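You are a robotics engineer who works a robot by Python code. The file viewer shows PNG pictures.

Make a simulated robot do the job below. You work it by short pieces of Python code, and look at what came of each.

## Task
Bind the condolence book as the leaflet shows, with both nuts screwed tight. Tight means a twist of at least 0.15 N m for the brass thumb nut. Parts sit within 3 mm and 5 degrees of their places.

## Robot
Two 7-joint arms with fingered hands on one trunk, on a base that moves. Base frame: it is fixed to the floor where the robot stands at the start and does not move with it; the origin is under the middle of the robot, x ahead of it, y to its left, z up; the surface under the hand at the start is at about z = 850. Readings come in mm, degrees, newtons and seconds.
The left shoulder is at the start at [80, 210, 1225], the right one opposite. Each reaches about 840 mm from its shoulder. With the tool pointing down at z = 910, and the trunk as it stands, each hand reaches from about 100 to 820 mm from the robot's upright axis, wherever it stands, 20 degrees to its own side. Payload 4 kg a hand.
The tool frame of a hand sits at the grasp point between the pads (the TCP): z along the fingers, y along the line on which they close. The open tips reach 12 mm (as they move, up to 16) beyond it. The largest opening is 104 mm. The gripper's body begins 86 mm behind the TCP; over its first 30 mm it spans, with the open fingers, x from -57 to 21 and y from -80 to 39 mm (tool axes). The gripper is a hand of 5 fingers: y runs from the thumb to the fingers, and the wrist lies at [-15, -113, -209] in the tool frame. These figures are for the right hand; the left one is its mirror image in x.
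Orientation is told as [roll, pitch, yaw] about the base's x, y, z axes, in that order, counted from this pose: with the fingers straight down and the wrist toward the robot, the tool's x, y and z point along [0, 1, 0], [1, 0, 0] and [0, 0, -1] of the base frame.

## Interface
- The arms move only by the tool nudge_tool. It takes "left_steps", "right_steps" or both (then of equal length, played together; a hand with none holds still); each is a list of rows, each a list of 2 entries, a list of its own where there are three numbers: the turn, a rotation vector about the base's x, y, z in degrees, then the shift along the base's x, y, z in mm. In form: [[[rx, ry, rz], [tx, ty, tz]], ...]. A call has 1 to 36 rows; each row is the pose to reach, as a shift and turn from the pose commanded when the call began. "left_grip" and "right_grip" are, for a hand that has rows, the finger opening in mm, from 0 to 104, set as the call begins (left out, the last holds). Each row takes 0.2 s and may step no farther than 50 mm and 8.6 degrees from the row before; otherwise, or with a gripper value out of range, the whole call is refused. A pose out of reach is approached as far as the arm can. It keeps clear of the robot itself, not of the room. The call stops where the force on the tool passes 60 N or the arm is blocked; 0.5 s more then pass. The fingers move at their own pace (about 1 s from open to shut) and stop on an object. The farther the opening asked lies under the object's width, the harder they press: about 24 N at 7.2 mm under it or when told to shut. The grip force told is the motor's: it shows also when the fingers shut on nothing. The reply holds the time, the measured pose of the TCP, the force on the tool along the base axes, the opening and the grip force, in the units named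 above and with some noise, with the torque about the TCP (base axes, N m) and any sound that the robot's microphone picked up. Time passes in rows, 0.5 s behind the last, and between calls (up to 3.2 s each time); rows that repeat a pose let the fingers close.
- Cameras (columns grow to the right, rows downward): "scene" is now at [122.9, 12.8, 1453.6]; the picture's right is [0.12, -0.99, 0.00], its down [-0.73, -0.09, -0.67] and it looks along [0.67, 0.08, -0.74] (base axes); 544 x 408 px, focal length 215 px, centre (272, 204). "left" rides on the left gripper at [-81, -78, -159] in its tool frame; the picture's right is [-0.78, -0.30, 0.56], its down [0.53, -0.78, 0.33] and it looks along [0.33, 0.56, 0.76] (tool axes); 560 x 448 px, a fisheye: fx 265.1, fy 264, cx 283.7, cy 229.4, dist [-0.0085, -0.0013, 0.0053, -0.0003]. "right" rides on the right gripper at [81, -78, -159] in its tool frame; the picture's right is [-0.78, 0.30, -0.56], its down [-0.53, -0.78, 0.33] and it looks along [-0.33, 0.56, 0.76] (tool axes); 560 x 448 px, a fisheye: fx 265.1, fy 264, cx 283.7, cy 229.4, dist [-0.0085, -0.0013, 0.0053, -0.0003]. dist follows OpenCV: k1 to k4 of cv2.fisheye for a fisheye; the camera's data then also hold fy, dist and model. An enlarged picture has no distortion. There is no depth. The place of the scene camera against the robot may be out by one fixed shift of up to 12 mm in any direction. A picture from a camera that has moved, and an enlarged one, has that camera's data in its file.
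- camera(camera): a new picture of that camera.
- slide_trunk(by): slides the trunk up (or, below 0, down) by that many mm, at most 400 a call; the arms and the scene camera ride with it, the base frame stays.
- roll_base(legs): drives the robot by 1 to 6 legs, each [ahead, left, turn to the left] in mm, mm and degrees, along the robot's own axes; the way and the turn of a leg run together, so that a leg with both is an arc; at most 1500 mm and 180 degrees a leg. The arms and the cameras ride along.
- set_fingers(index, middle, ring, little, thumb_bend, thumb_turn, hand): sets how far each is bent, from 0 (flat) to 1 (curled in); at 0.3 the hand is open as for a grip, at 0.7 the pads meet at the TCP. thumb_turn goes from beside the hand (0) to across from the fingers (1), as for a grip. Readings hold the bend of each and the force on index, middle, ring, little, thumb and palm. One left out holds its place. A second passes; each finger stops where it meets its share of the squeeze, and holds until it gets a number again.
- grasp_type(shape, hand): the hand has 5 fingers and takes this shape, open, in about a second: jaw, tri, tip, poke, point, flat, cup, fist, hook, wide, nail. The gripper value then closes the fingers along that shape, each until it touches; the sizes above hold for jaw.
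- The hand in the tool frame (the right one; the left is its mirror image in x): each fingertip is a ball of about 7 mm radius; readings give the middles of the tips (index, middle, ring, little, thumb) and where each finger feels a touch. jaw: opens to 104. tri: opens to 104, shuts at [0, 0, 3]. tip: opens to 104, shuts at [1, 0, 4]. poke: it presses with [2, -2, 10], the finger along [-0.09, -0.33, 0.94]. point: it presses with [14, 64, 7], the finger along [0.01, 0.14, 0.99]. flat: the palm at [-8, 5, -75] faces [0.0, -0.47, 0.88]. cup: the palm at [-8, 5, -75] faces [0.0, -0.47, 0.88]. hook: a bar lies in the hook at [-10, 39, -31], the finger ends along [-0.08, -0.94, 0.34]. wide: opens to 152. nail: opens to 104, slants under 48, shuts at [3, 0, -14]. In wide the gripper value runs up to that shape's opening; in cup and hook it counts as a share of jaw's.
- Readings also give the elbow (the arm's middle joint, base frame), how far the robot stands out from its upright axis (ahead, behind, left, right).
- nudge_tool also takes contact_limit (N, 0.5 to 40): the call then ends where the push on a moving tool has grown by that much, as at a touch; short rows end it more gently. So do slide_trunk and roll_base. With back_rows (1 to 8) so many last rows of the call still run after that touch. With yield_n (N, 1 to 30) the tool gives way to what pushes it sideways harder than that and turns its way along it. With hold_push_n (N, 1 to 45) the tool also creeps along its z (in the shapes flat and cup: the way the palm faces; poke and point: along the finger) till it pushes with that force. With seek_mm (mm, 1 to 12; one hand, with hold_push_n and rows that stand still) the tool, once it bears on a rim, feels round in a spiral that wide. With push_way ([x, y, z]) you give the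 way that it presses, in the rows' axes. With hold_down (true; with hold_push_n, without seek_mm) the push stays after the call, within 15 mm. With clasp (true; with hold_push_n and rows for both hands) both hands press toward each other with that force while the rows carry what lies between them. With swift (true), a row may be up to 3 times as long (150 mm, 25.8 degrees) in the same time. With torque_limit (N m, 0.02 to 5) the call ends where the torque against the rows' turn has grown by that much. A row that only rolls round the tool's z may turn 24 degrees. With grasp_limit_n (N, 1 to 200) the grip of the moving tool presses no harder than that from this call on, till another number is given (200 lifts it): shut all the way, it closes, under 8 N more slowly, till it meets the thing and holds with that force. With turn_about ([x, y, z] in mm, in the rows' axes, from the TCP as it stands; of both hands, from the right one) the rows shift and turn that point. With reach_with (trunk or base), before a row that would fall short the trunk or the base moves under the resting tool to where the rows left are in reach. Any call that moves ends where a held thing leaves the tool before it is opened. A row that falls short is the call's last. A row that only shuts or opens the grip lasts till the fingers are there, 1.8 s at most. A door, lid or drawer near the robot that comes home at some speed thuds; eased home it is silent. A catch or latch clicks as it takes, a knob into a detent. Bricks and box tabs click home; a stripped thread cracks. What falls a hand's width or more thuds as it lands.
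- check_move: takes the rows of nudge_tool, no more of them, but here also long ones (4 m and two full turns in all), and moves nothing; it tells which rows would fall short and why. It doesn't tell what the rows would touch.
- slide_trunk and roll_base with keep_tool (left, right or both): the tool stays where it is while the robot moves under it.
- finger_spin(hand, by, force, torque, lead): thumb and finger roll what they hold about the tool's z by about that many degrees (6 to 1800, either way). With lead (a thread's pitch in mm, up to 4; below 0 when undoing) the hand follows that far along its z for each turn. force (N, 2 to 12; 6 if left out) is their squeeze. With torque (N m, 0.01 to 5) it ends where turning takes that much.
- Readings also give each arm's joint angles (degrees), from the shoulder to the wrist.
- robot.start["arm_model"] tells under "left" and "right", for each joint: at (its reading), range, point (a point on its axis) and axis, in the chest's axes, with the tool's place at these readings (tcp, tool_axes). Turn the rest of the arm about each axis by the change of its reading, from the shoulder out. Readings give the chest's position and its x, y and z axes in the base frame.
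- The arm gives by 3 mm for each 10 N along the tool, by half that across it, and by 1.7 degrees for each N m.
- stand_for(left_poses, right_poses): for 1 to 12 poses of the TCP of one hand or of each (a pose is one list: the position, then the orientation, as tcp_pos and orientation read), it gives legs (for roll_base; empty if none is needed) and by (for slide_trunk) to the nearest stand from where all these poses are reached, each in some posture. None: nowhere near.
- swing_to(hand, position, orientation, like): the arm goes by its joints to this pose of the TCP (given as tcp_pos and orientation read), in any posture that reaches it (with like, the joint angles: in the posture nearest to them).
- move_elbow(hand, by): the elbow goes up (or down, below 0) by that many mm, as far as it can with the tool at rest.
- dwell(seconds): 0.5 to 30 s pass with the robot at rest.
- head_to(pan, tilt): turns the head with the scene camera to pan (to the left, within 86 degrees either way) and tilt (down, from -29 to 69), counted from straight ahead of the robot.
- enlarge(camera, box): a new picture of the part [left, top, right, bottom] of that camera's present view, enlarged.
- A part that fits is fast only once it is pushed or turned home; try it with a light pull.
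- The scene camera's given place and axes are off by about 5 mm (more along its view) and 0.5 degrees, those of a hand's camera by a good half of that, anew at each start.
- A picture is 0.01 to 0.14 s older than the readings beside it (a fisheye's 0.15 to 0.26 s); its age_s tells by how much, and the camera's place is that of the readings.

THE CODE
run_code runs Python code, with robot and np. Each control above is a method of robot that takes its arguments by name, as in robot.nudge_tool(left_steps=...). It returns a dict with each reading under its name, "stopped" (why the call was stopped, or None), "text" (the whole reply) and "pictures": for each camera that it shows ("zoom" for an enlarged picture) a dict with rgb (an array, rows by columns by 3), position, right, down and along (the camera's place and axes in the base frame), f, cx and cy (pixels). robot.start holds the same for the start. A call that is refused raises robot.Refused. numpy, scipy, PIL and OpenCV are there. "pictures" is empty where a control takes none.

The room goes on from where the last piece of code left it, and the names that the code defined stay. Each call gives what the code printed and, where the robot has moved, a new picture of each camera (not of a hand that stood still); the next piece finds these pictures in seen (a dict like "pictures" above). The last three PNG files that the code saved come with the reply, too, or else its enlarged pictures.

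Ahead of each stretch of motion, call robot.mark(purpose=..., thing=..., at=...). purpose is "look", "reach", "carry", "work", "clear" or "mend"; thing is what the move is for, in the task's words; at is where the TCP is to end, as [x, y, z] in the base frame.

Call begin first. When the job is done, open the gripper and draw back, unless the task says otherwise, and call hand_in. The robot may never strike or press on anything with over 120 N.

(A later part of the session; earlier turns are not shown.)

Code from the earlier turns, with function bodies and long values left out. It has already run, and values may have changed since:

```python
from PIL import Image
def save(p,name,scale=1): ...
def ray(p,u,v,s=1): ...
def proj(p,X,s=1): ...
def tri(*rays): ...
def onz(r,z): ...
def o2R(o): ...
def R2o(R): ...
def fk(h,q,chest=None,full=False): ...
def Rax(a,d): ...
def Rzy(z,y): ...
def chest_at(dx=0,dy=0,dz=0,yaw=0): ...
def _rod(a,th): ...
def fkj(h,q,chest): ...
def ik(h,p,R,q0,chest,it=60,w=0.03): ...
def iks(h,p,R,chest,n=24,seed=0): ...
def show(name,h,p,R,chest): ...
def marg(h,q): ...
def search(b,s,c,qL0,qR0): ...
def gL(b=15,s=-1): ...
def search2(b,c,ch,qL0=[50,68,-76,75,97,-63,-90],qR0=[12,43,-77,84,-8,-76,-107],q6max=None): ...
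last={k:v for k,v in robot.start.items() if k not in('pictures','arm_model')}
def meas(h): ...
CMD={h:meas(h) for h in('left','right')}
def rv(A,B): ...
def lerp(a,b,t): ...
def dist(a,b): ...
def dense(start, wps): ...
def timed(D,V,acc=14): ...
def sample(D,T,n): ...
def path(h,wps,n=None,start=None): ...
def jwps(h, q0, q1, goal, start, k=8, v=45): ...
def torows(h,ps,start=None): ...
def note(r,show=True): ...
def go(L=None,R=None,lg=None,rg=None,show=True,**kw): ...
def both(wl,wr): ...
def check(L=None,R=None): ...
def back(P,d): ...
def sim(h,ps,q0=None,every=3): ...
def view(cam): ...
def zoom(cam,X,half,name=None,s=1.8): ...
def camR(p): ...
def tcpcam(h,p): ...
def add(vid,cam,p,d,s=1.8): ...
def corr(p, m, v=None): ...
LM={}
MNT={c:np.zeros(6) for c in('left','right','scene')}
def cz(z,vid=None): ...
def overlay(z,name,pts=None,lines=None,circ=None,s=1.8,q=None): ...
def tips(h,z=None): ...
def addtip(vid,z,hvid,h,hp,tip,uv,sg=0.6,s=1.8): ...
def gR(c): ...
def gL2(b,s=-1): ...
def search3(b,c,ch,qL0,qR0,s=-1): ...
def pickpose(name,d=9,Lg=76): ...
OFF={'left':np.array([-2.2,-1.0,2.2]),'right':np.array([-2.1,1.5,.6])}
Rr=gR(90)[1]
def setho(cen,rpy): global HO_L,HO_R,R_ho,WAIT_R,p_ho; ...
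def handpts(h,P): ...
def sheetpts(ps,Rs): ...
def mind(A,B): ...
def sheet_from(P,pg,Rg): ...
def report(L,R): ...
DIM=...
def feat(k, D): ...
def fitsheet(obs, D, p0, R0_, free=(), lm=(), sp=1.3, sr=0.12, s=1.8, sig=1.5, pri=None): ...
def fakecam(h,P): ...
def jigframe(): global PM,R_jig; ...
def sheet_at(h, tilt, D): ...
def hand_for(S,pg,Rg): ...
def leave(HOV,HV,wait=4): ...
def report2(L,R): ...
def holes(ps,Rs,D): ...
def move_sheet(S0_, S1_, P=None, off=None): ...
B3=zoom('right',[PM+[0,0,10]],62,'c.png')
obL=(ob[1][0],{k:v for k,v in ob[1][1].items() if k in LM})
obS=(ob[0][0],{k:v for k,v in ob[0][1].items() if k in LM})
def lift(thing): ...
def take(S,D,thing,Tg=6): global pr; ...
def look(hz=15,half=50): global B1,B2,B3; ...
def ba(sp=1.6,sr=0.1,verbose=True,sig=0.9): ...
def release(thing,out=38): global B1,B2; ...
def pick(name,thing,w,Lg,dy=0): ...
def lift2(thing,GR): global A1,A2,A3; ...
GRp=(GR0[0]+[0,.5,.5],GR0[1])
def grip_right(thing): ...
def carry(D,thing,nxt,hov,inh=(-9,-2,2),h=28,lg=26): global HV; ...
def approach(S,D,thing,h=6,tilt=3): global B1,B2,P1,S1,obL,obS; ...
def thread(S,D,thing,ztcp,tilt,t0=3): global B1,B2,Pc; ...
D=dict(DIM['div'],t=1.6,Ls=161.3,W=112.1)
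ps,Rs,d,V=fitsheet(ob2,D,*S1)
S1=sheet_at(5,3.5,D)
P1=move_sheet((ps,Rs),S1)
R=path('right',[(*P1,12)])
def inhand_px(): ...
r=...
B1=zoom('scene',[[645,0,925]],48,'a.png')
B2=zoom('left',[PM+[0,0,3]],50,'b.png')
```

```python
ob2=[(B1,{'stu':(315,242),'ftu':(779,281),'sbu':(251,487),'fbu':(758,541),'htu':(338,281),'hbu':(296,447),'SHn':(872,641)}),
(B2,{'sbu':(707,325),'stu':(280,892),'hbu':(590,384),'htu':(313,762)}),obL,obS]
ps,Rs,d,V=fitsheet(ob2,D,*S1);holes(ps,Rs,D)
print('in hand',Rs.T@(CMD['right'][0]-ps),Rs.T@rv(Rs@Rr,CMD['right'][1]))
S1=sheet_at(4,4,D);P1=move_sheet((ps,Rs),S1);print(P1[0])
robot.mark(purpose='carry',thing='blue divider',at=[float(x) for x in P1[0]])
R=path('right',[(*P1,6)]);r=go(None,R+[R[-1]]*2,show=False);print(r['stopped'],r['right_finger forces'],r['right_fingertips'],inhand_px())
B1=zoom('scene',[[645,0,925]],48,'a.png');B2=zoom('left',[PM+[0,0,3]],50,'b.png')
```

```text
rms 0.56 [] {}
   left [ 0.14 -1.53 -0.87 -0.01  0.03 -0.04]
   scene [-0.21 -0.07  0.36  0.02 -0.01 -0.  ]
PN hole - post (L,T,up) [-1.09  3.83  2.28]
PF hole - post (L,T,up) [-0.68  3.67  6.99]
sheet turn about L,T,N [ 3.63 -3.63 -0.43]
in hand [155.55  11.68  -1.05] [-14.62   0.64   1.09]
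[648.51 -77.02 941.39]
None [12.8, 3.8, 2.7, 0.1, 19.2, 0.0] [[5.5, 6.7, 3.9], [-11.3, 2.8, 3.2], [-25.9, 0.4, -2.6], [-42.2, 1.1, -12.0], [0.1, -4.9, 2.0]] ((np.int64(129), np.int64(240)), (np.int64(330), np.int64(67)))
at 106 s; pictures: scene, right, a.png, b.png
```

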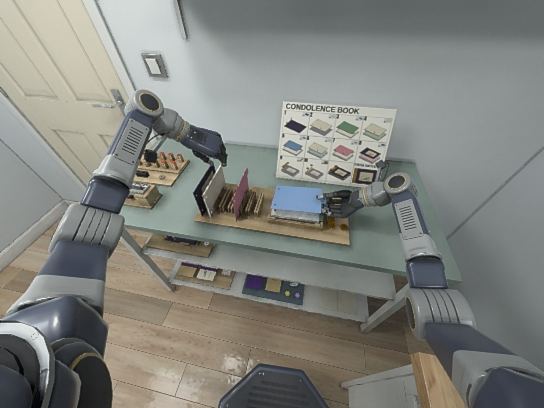

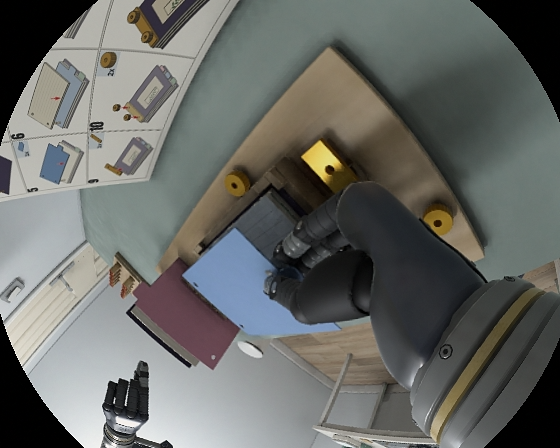

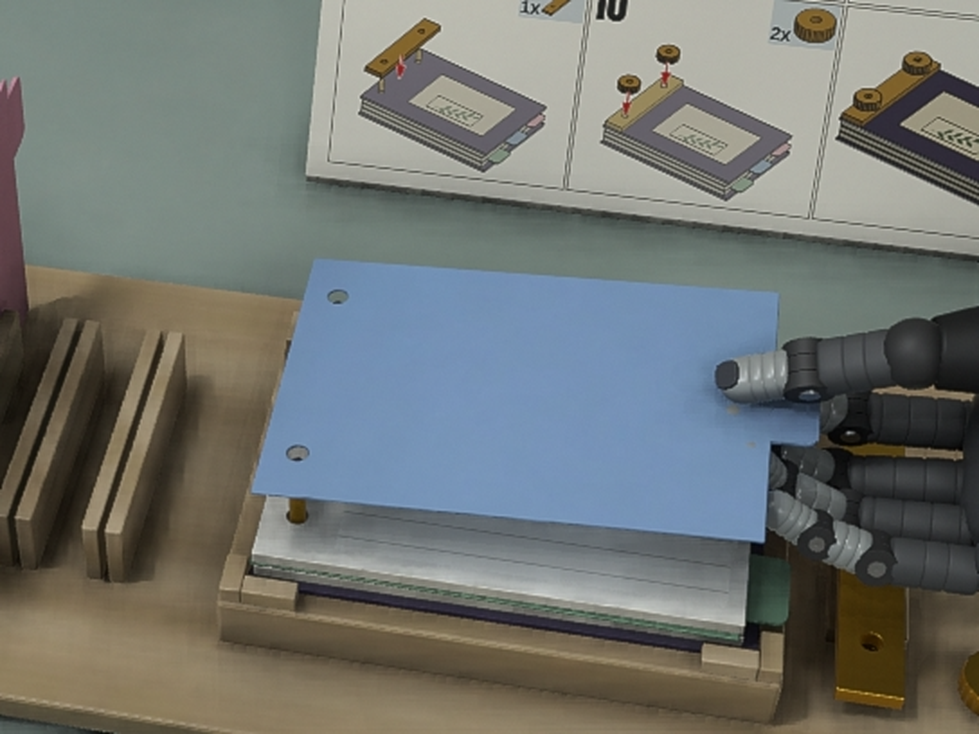

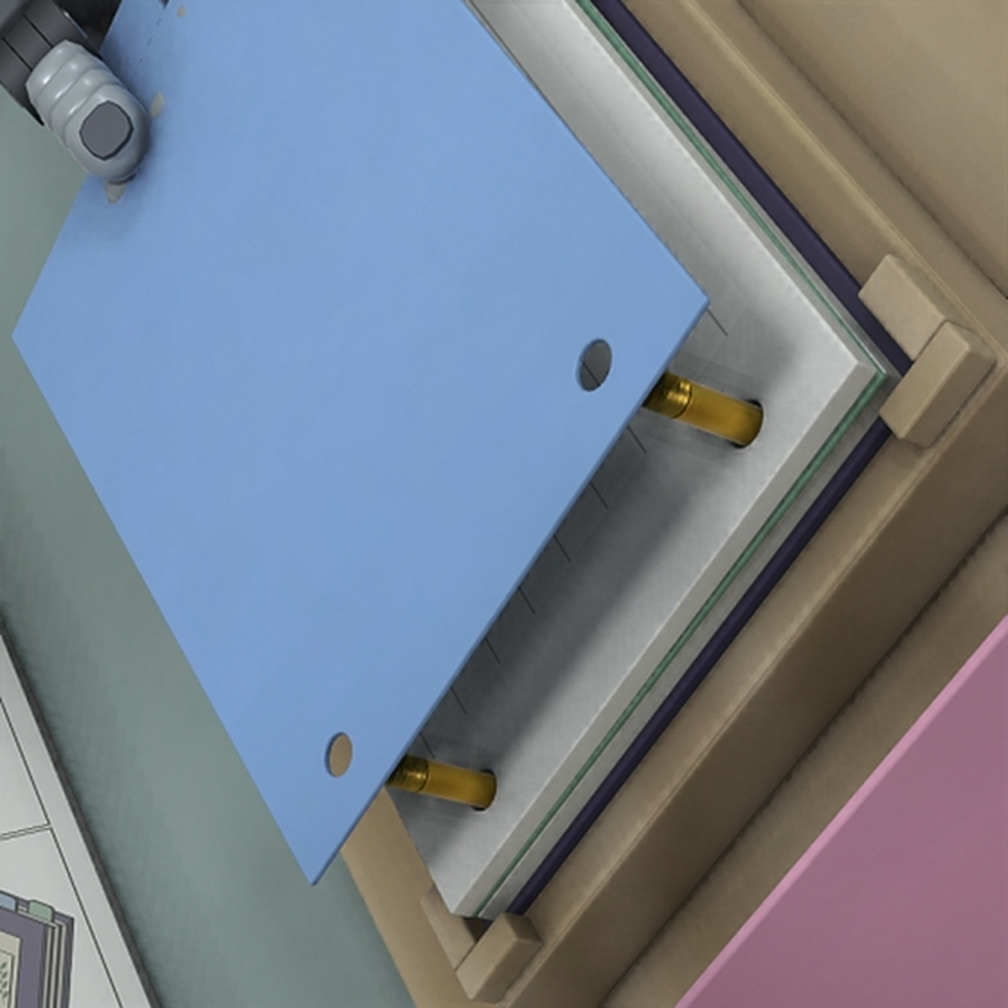

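```python
ob2=[(B1,{'stu':(315,259),'ftu':(778,293),'sbu':(252,491),'fbu':(765,541),'htu':(338,296),'hbu':(297,453),'SHn':(872,641)}),
(B2,{'sbu':(705,299),'stu':(312,886),'hbu':(593,365),'htu':(339,754),'ftu':(12,335)}),obL,obS]
ps,Rs,d,V=fitsheet(ob2,D,*S1);holes(ps,Rs,D)
def offs(ps,Rs,D): return max(np.linalg.norm((ps+Rs@feat(k,D)-LM[P])[:2]) for k,P in(('hbm','PN'),('htm','PF')))
if offs(ps,Rs,D)<1.3: thread((ps,Rs),D,'blue divider',938,9.5,t0=4)
```

```text
rms 0.6 [] {}
   left [-0.11 -1.67 -0.92 -0.01  0.02  0.01]
   scene [ 0.1   0.17  0.14  0.03 -0.   -0.03]
PN hole - post (L,T,up) [ 0.1  -0.08  3.81]
PF hole - post (L,T,up) [ 0.32 -0.09  3.49]
sheet turn about L,T,N [-0.22 -4.09 -0.16]
h -13.7 [648.99 -76.84 940.34] [649.02 -76.47 938.64] [649.11 -75.14 937.47]
None [0.4, 0.7, 0.5] [-0.01, -0.02, 0.02] [12.5, 4.4, 2.2, 0.1, 18.8, 0.0]
at 108 s; pictures: scene, right, a.png, b.png
```

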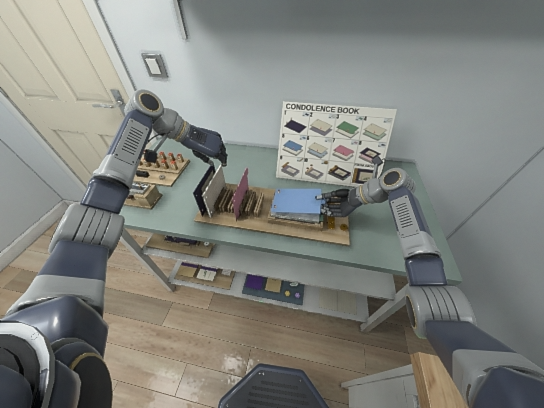

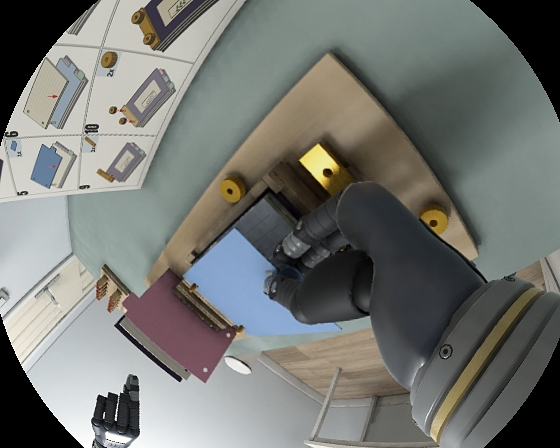

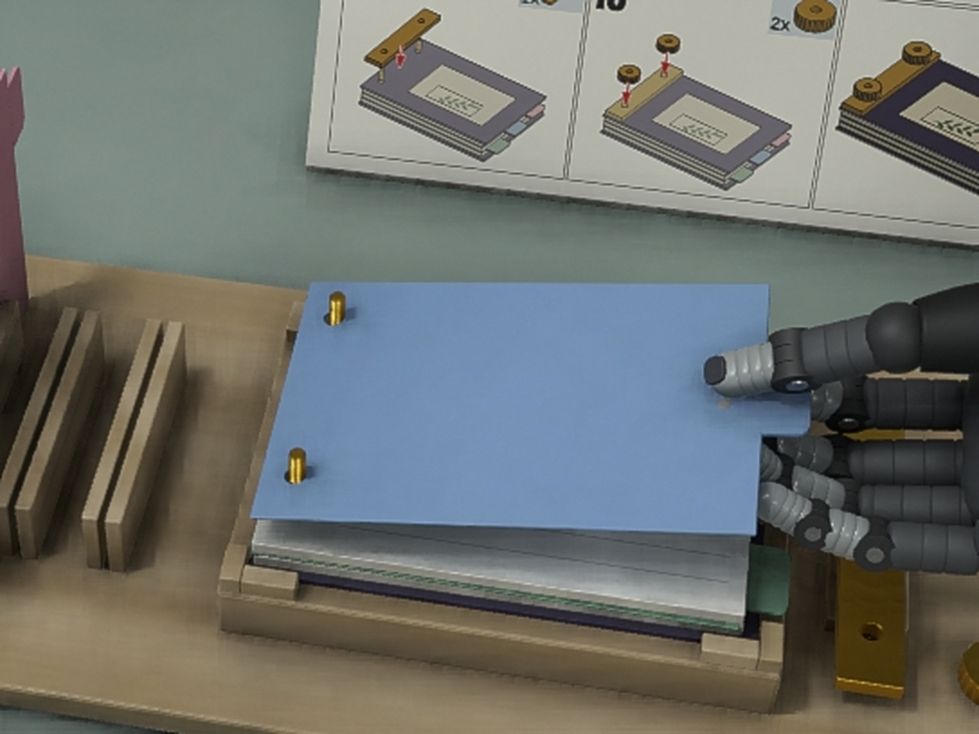

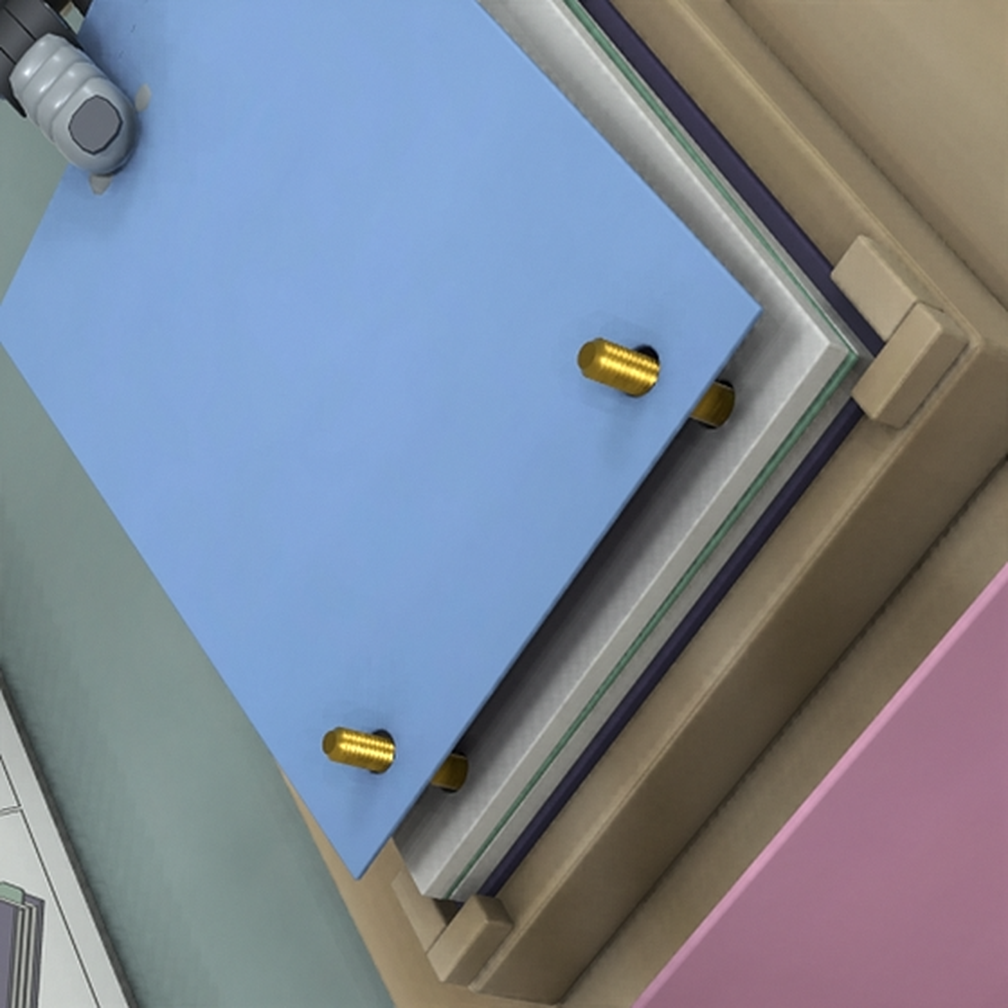

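```python
release('blue divider',out=42)
Z=zoom('left',[LM['p1 top far'],LM['p1 top near']],100);overlay(Z,'c.png',pts=list(LM.values()),q=corr(Z,MNT['left'],V['left']))
print('left true-cmd',tcpcam('left',Z)[0]+V['left'][:3]-CMD['left'][0])
```

```text
None [0.2, 0.5, 0.3] [0.0, 0.0, 0.1, 0.0, 0.0, 0.0] [] 
left true-cmd [-0.44 -1.88  2.3 ]
at 111 s; pictures: scene, right, a.png, b.png, c.png
```

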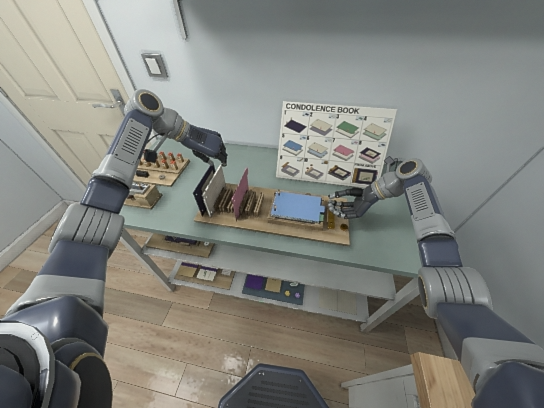

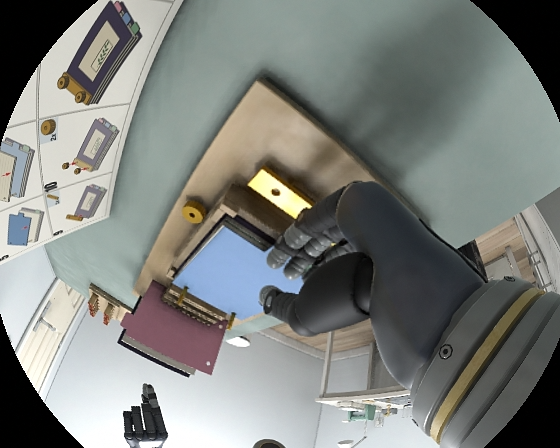

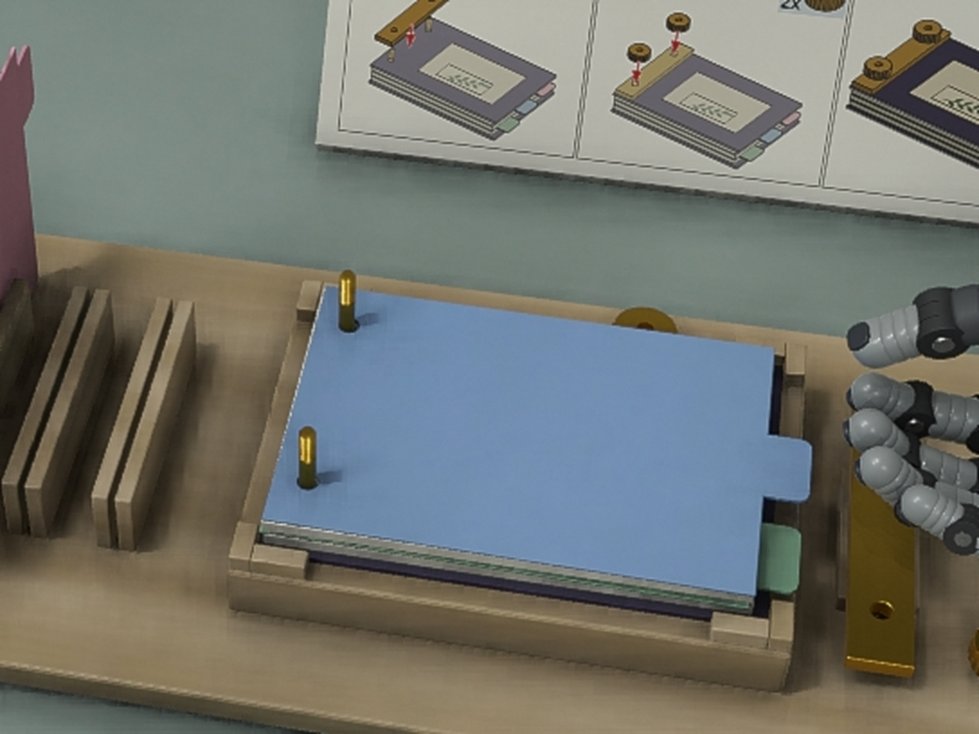

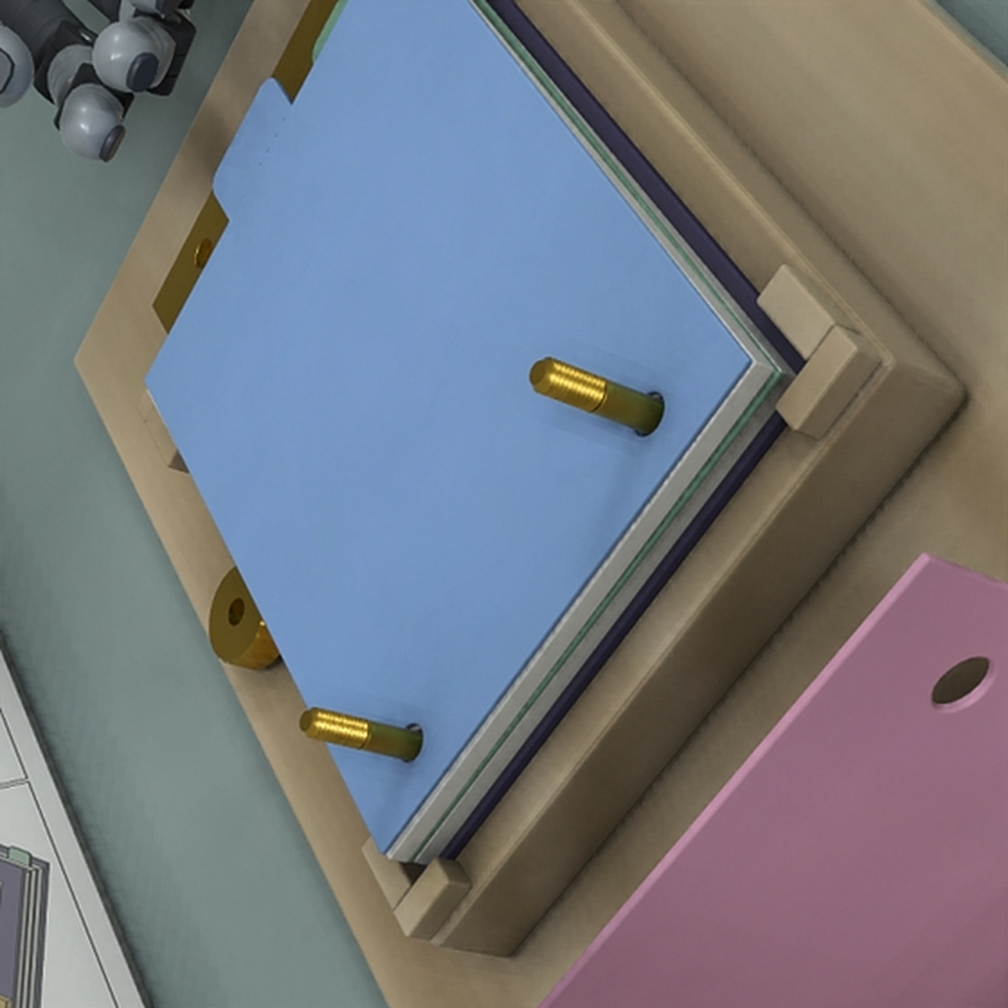

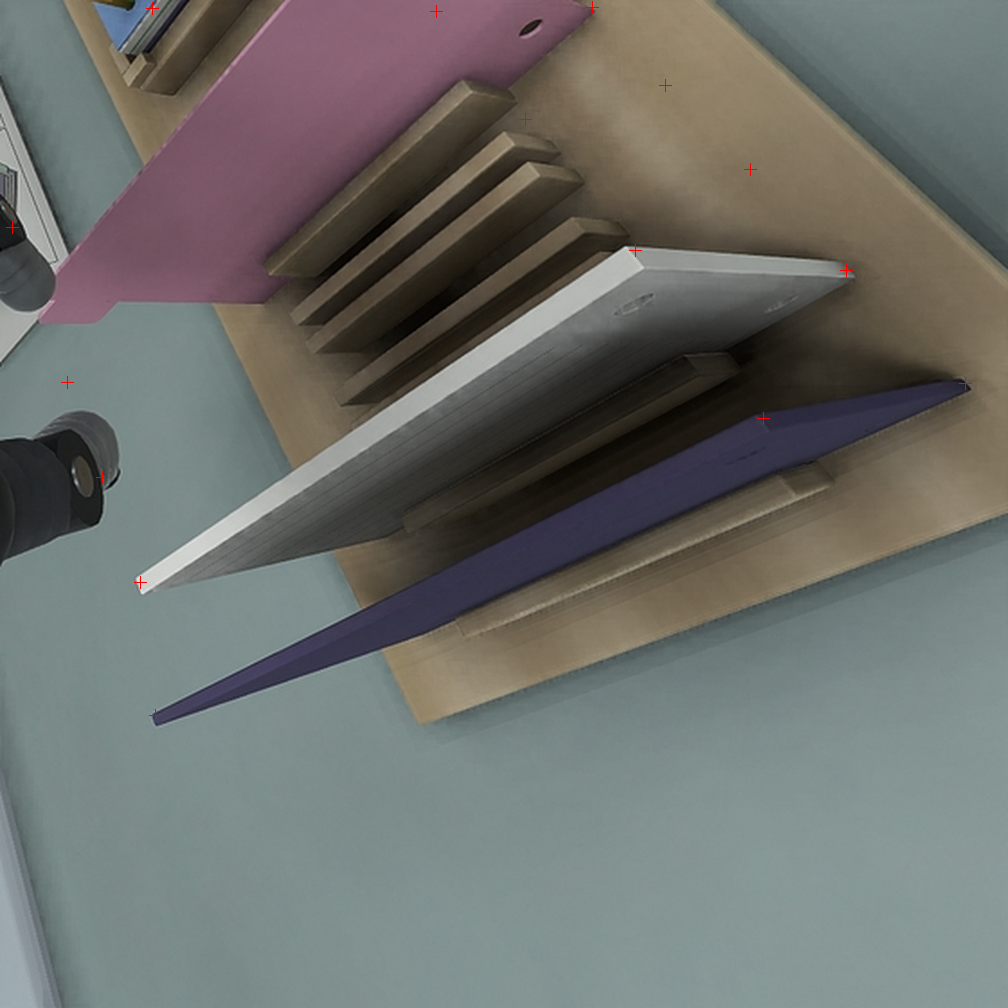

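```python
def pick(name,thing,w,Lg,dy=0,d=8.4):
    G=pickpose(name,d=d,Lg=Lg);Gc=(G[0]-OFF['left']+[0,dy,0],G[1])
    robot.mark(purpose='reach',thing=thing,at=[float(x) for x in G[0]])
    r=go(path('left',[(Gc[0]+[0,0,36],Gc[1],24,10),(*Gc,7)]),lg=w,show=False)
    print('down F',r['left_contact_force'],r['left_finger forces'],r.get('left_touch'),r['left_width'],meas('left')[0]-Gc[0])
    if r['stopped'] or np.linalg.norm(r['left_contact_force'])>3.5: return False
    r=go([CMD['left']],lg=0,show=False);print('shut',r['left_width'],r['left_finger forces'],r['left_fingertips'],r['left_contact_force'])
    return r['left_finger forces'][0]>2
if pick('p1','third page block',10.5,79.5,dy=-.6,d=5.8): lift2('third page block',(GRp[0]-2.6*GRp[1][:,0],GRp[1]))
```

```text
down F [-1.0, 0.4, 0.0] [0.0, 0.0, 0.0, 0.1, 0.0, 0.1] None 9.3 [-0.01 -0.52  1.37]
shut 0.0 [23.4, 0.0, 0.0, 0.0, 23.0, 0.1] [[-1.1, 6.0, 3.7], [8.8, -3.2, -54.5], [26.2, -7.1, -60.1], [36.3, -7.5, -66.9], [-0.6, -7.2, 1.8]] [0.3, -0.8, 1.0]
left [ 463.5   32.7 1127.9] err [ 0.35 -1.04  2.36] [-0.14  0.14  0.1 ] F [-0.2, 0.8, -0.4] M [-0.02, 0.0, -0.01] w 0.0 23.3 ff [25.4, 0.0, 0.0, 0.0, 25.7, 0.0] q [  21.   58.  -34.   65.  121. -104.  -84.]
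right [ 493.4  -40.2 1094.9] err [-1.29  0.79  0.61] [-0.24  0.16 -0.41] F [-0.7, 0.2, -0.3] M [-0.01, 0.0, 0.01] w 37.4 0.1 ff [0.1, 0.0, 0.1, 0.0, 0.0, 0.1] q [  16.   49.  -17.   67.   86. -106.   50.]
t 119.2 [4.2, -0.0, 1224.7] {'left_touch': [[-1.4, 2.4, 4.0], None, None, None, [0.0, -2.8, 2.3]], "left joints allow a turn about the tool's z of": [80.0, -270.0], "right joints allow a turn about the tool's z of": [60.0, -100.0]}
15 5
at 119 s; pictures: scene, right, left, a.png, b.png
```

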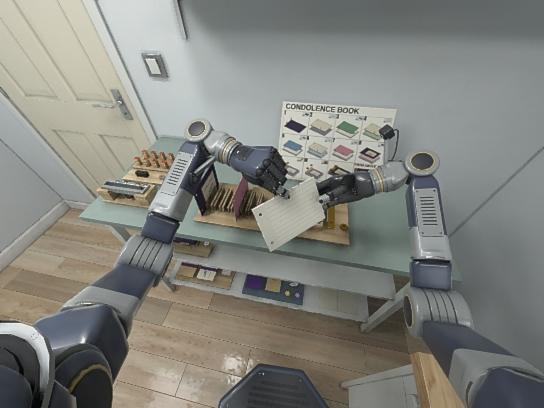

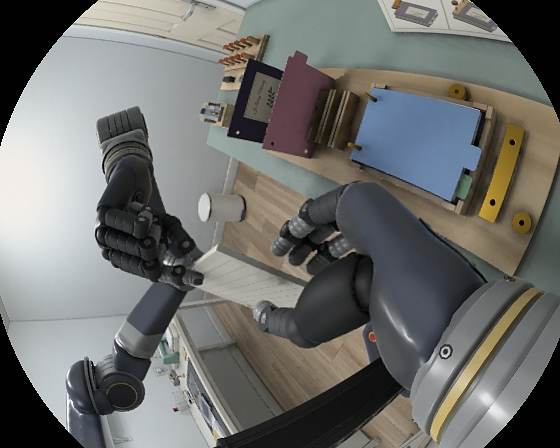

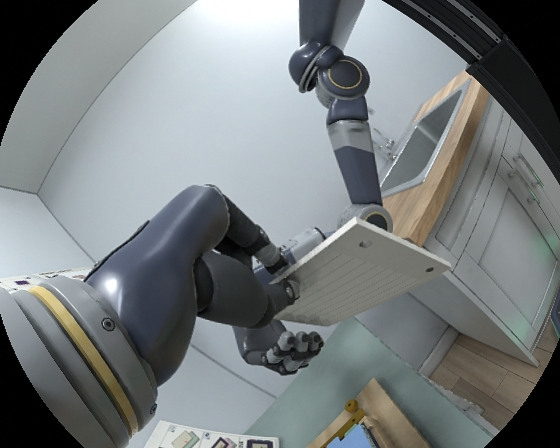

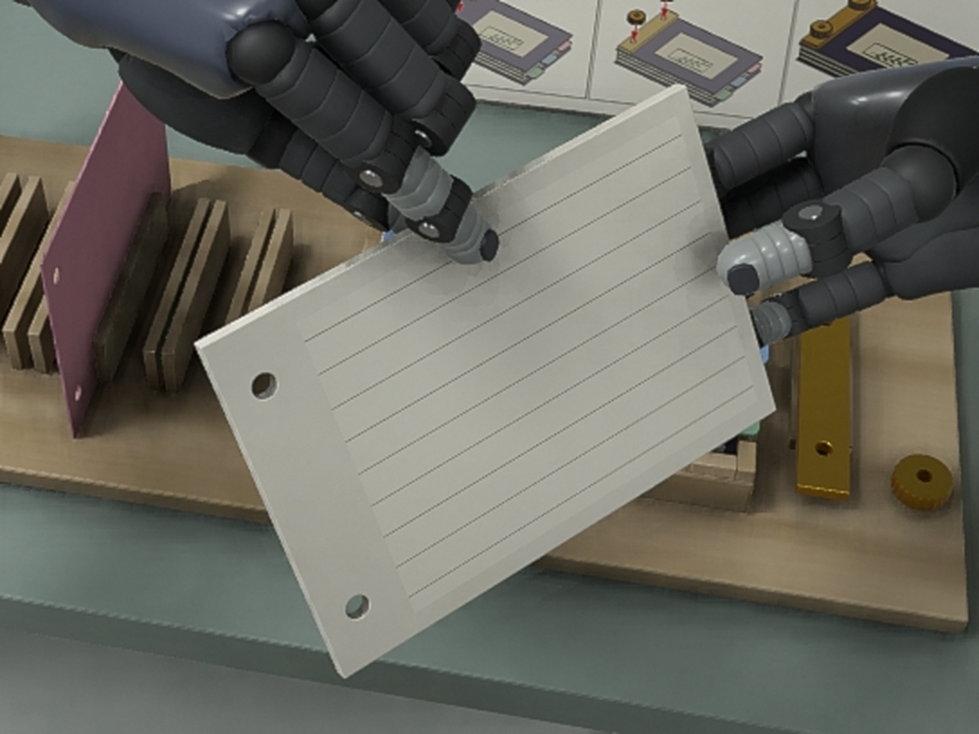

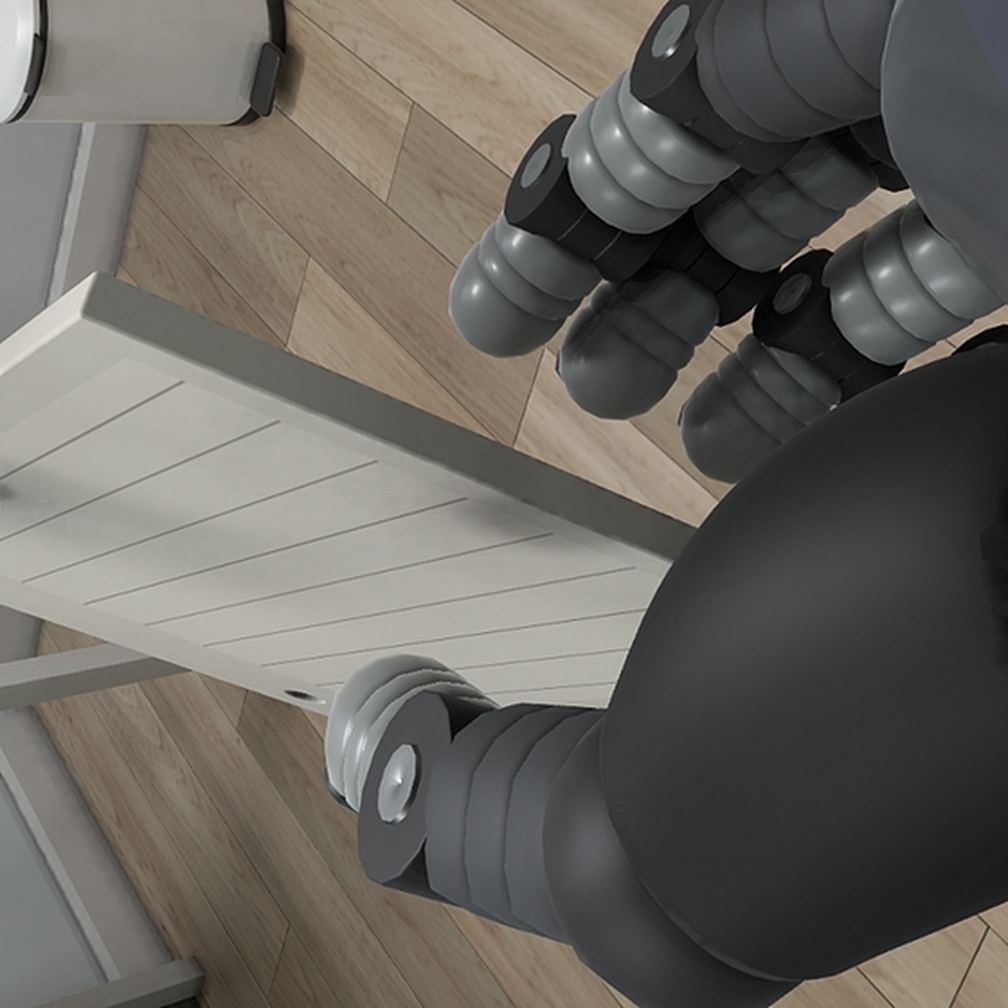

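```python
D=DIM['page']
if grip_right('third page block'):
    S=carry(D,'third page block','pink',[0,-3,64],inh=(-11,-5,3),h=22);look(16,50);print(inhand_px.__name__,last['right_finger forces'])
```

```text
2.0 [14.2, 5.4, 0.2, 0.4, 18.9, 0.1] [[0.8, 6.5, 3.2], [-11.5, 5.7, 2.8], [-26.6, 7.1, -1.2], [-42.8, 5.1, -13.0], [-0.3, -6.6, 2.5]] [0.7, 0.5, 0.2] [0.3, -0.8, -2.0]
left [ 655.1  195.2 1034.3] err [ 0.33 -0.4   2.72] [-0.09  0.11 -0.1 ] F [-0.1, 0.1, 0.0] M [0.02, 0.03, -0.05] w 24.3 0.0 ff [0.1, 0.0, 0.0, 0.0, 0.0, 0.0] q [ 31.  71. -46.  54.  83. -84. -90.]
right [647.9 -76.1 957.2] err [-0.93  0.48  1.08] [-0.32  0.03 -0.2 ] F [0.2, -0.2, -0.3] M [-0.06, 0.0, -0.03] w 1.2 23.5 ff [13.6, 4.8, 0.6, 1.0, 19.4, 0.0] q [ 16.  49. -18.  47.  68. -83.  88.]
t 126.8 [4.5, 0.2, 1224.9] {'left_mean force': [-0.06, -0.11, -0.12], 'right_mean force': [-0.02, -0.26, -0.01], 'right_touch': [[7.1, 0.1, 4.1], [-10.6, 1.4, 4.7], [-27.2, -0.4, 0.7], [-40.5, -2.1, -11.3], [1.1, -4.4, 1.6]], "left joints allow a turn about the tool's z of": [90.0, -260.0], "right joints allow a turn about the tool's z of": [30.0, -120.0]}
[[7.0, 4.9, 3.7], [-10.1, 6.5, 3.5], [-27.9, 5.9, -1.0], [-40.6, 2.5, -12.5], [0.2, -8.7, 1.3]]
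inhand_px [13.6, 4.8, 0.6, 1.0, 19.4, 0.0]
at 127 s; pictures: scene, right, left, a.png, b.png, c.png
```

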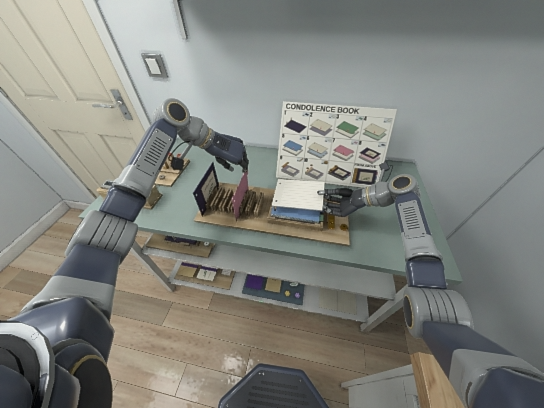

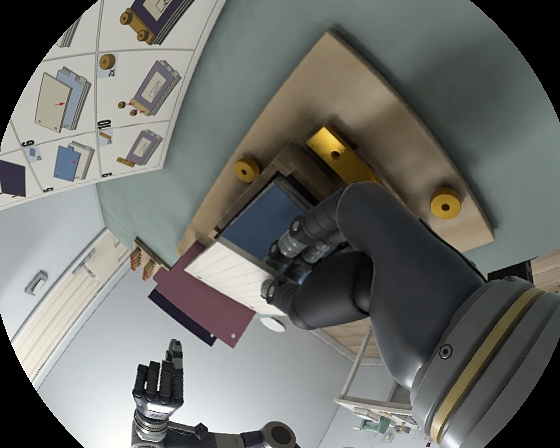

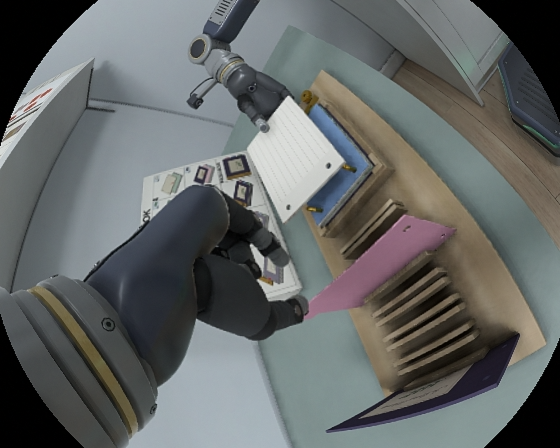

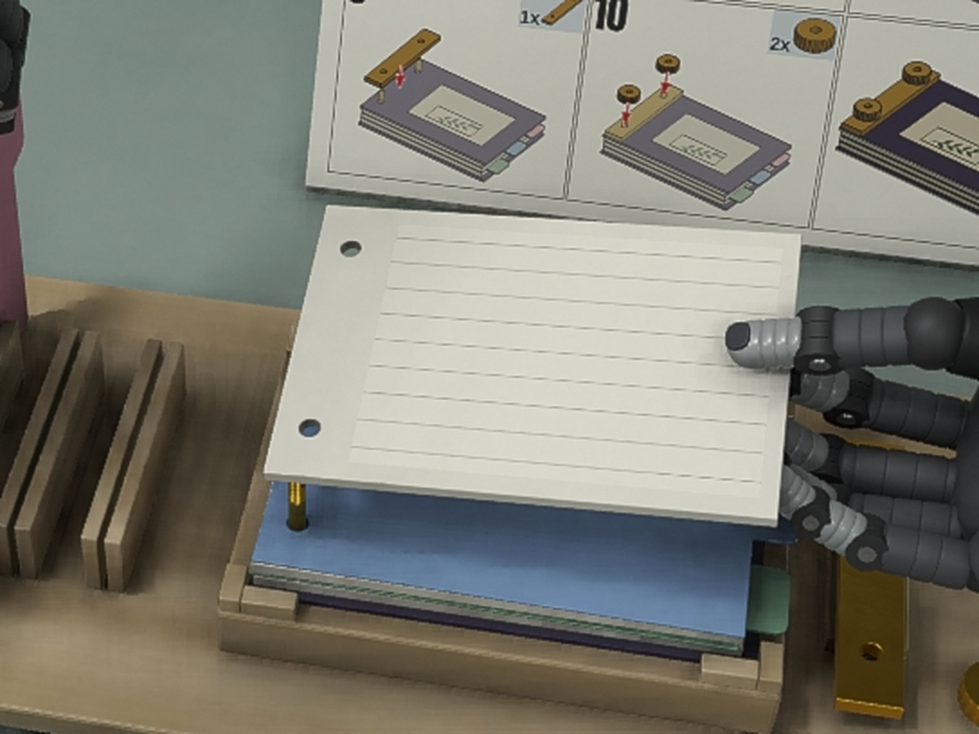

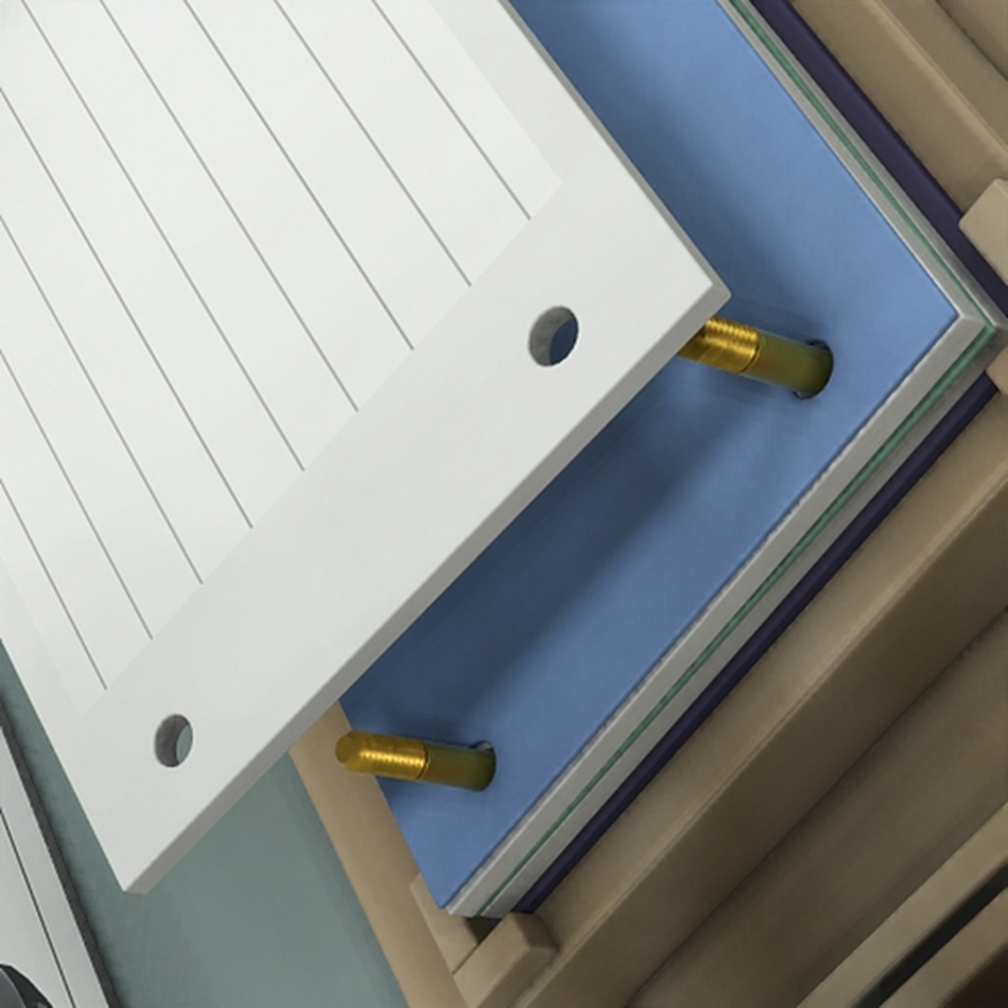

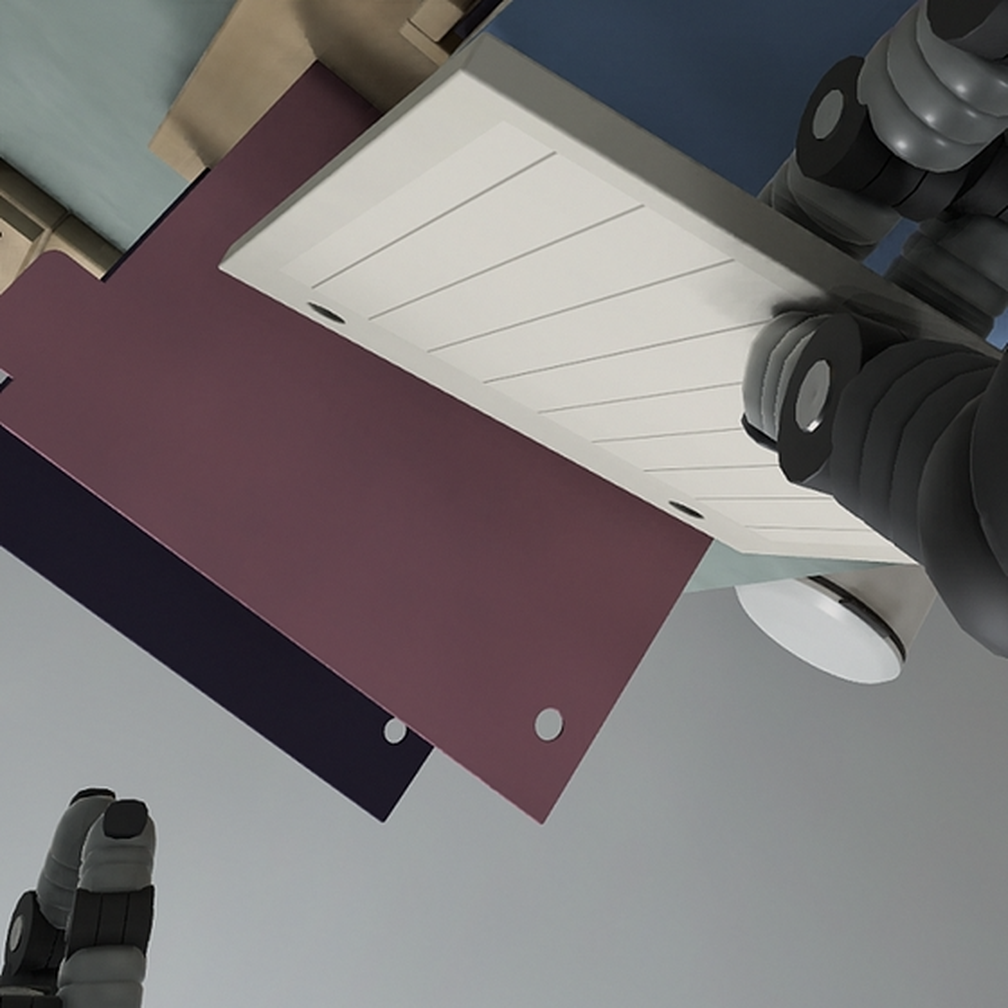

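```python
qL=corr(ob2[1][0],MNT['left'],V['left']);qS=corr(ob2[0][0],MNT['scene'],V['scene'])
LM['JA'],e=tri(ray(qL,859,293,1.8),ray(qS,297,584,1.8));print(LM['JA'],e)
LM['JB'],e=tri(ray(qL,889,255,1.8),ray(qS,295,597,1.8));print(LM['JB'],e)
def crop(z,u,v,r=45,k=6):
    a=Image.fromarray(z['rgb']);u/=1.8;v/=1.8;rr=r/1.8
    return a.resize((int(2*r*k/1.5),)*2,Image.LANCZOS,box=(max(0,u-rr),max(0,v-rr),min(a.width,u+rr),min(a.height,v+rr)))
ims=[crop(ob2[0][0],280,590),crop(ob2[1][0],880,285),crop(B2,963,215)]
W=Image.new('RGB',(1080,360));[W.paste(im,(360*i,0)) for i,im in enumerate(ims)];W.save('a.png')
```

```text
[586.55  67.1  893.57] [0.1, 0.1]
[580.43  67.33 893.43] [0.5, 0.5]
at 127 s; pictures: a.png
```

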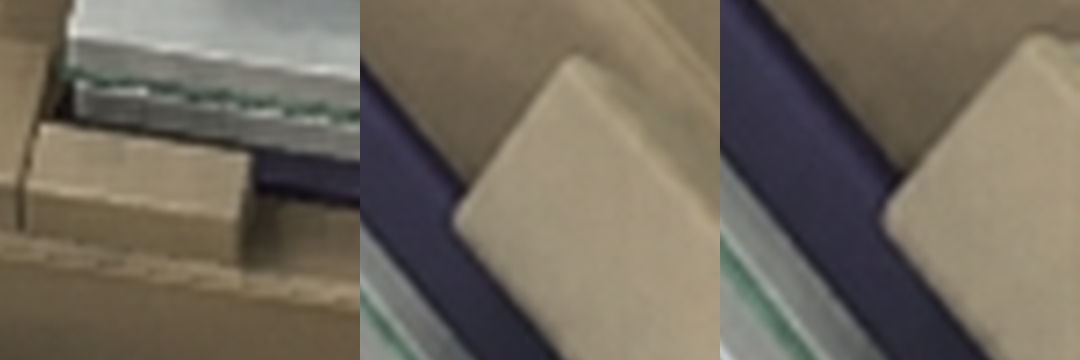

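```python
LM['JA'],e=tri(ray(qL,858.3,295,1.8),ray(qS,297.7,583.5,1.8))
ob=[(B1,{'stu':(326,205),'ftu':(801,235),'sbu':(265,473),'fbu':(778,518),'htu':(351,248),'hbu':(309,427),'SHn':(872,651),'JA':(297.7,593.5)}),
(B2,{'sbu':(714,285),'sbd':(732,295),'stu':(124,892),'std':(145,893),'hbu':(553,335),'htu':(173,740),'PF':(345,749),'JA':(958.5,224.5)}),
(B3,{'stu':(219,267),'htu':(326,313),'hbu':(686,510),'sbu':(743,553),'ftu':(462,72),'ftd':(483,28)})]
ps,Rs,d,V=fitsheet(ob,D,*S);holes(ps,Rs,D)
print('in hand',Rs.T@(CMD['right'][0]-ps),Rs.T@rv(Rs@Rr,CMD['right'][1]))
approach((ps,Rs),D,'third page block',h=6.5,tilt=3.5);print(last['right_fingertips'])
```

```text
rms 1.14 [('scene', 'JA', [0.5, -2.7]), ('left', 'sbu', [-2.7, -0.8]), ('right', 'ftd', [1.3, 2.5])] {}
   left [ 1.   -0.54 -2.17  0.09  0.08  0.  ]
   right [-1.35  2.77  0.51  0.02 -0.03  0.05]
   scene [-0.11  0.21 -0.54 -0.04  0.02  0.06]
PN hole - post (L,T,up) [ 2.83  7.24 10.39]
PF hole - post (L,T,up) [ 2.96  6.15 23.  ]
sheet turn about L,T,N [ 9.7  -5.66 -0.58]
in hand [152.23   7.43  -3.72] [-1.22 -7.45  2.83]
[644.7  -73.74 940.21]
None [-1.8, -1.6, 3.6] [14.6, 10.6, 1.0, 0.8, 21.8, 0.1] [-2.8  -1.46  3.29]
[[8.6, 4.9, 3.3], [-9.2, 5.1, 3.1], [-26.3, 5.0, -1.4], [-42.1, 3.4, -12.7], [1.4, -8.8, 2.8]]
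at 129 s; pictures: scene, right, a.png, b.png
```

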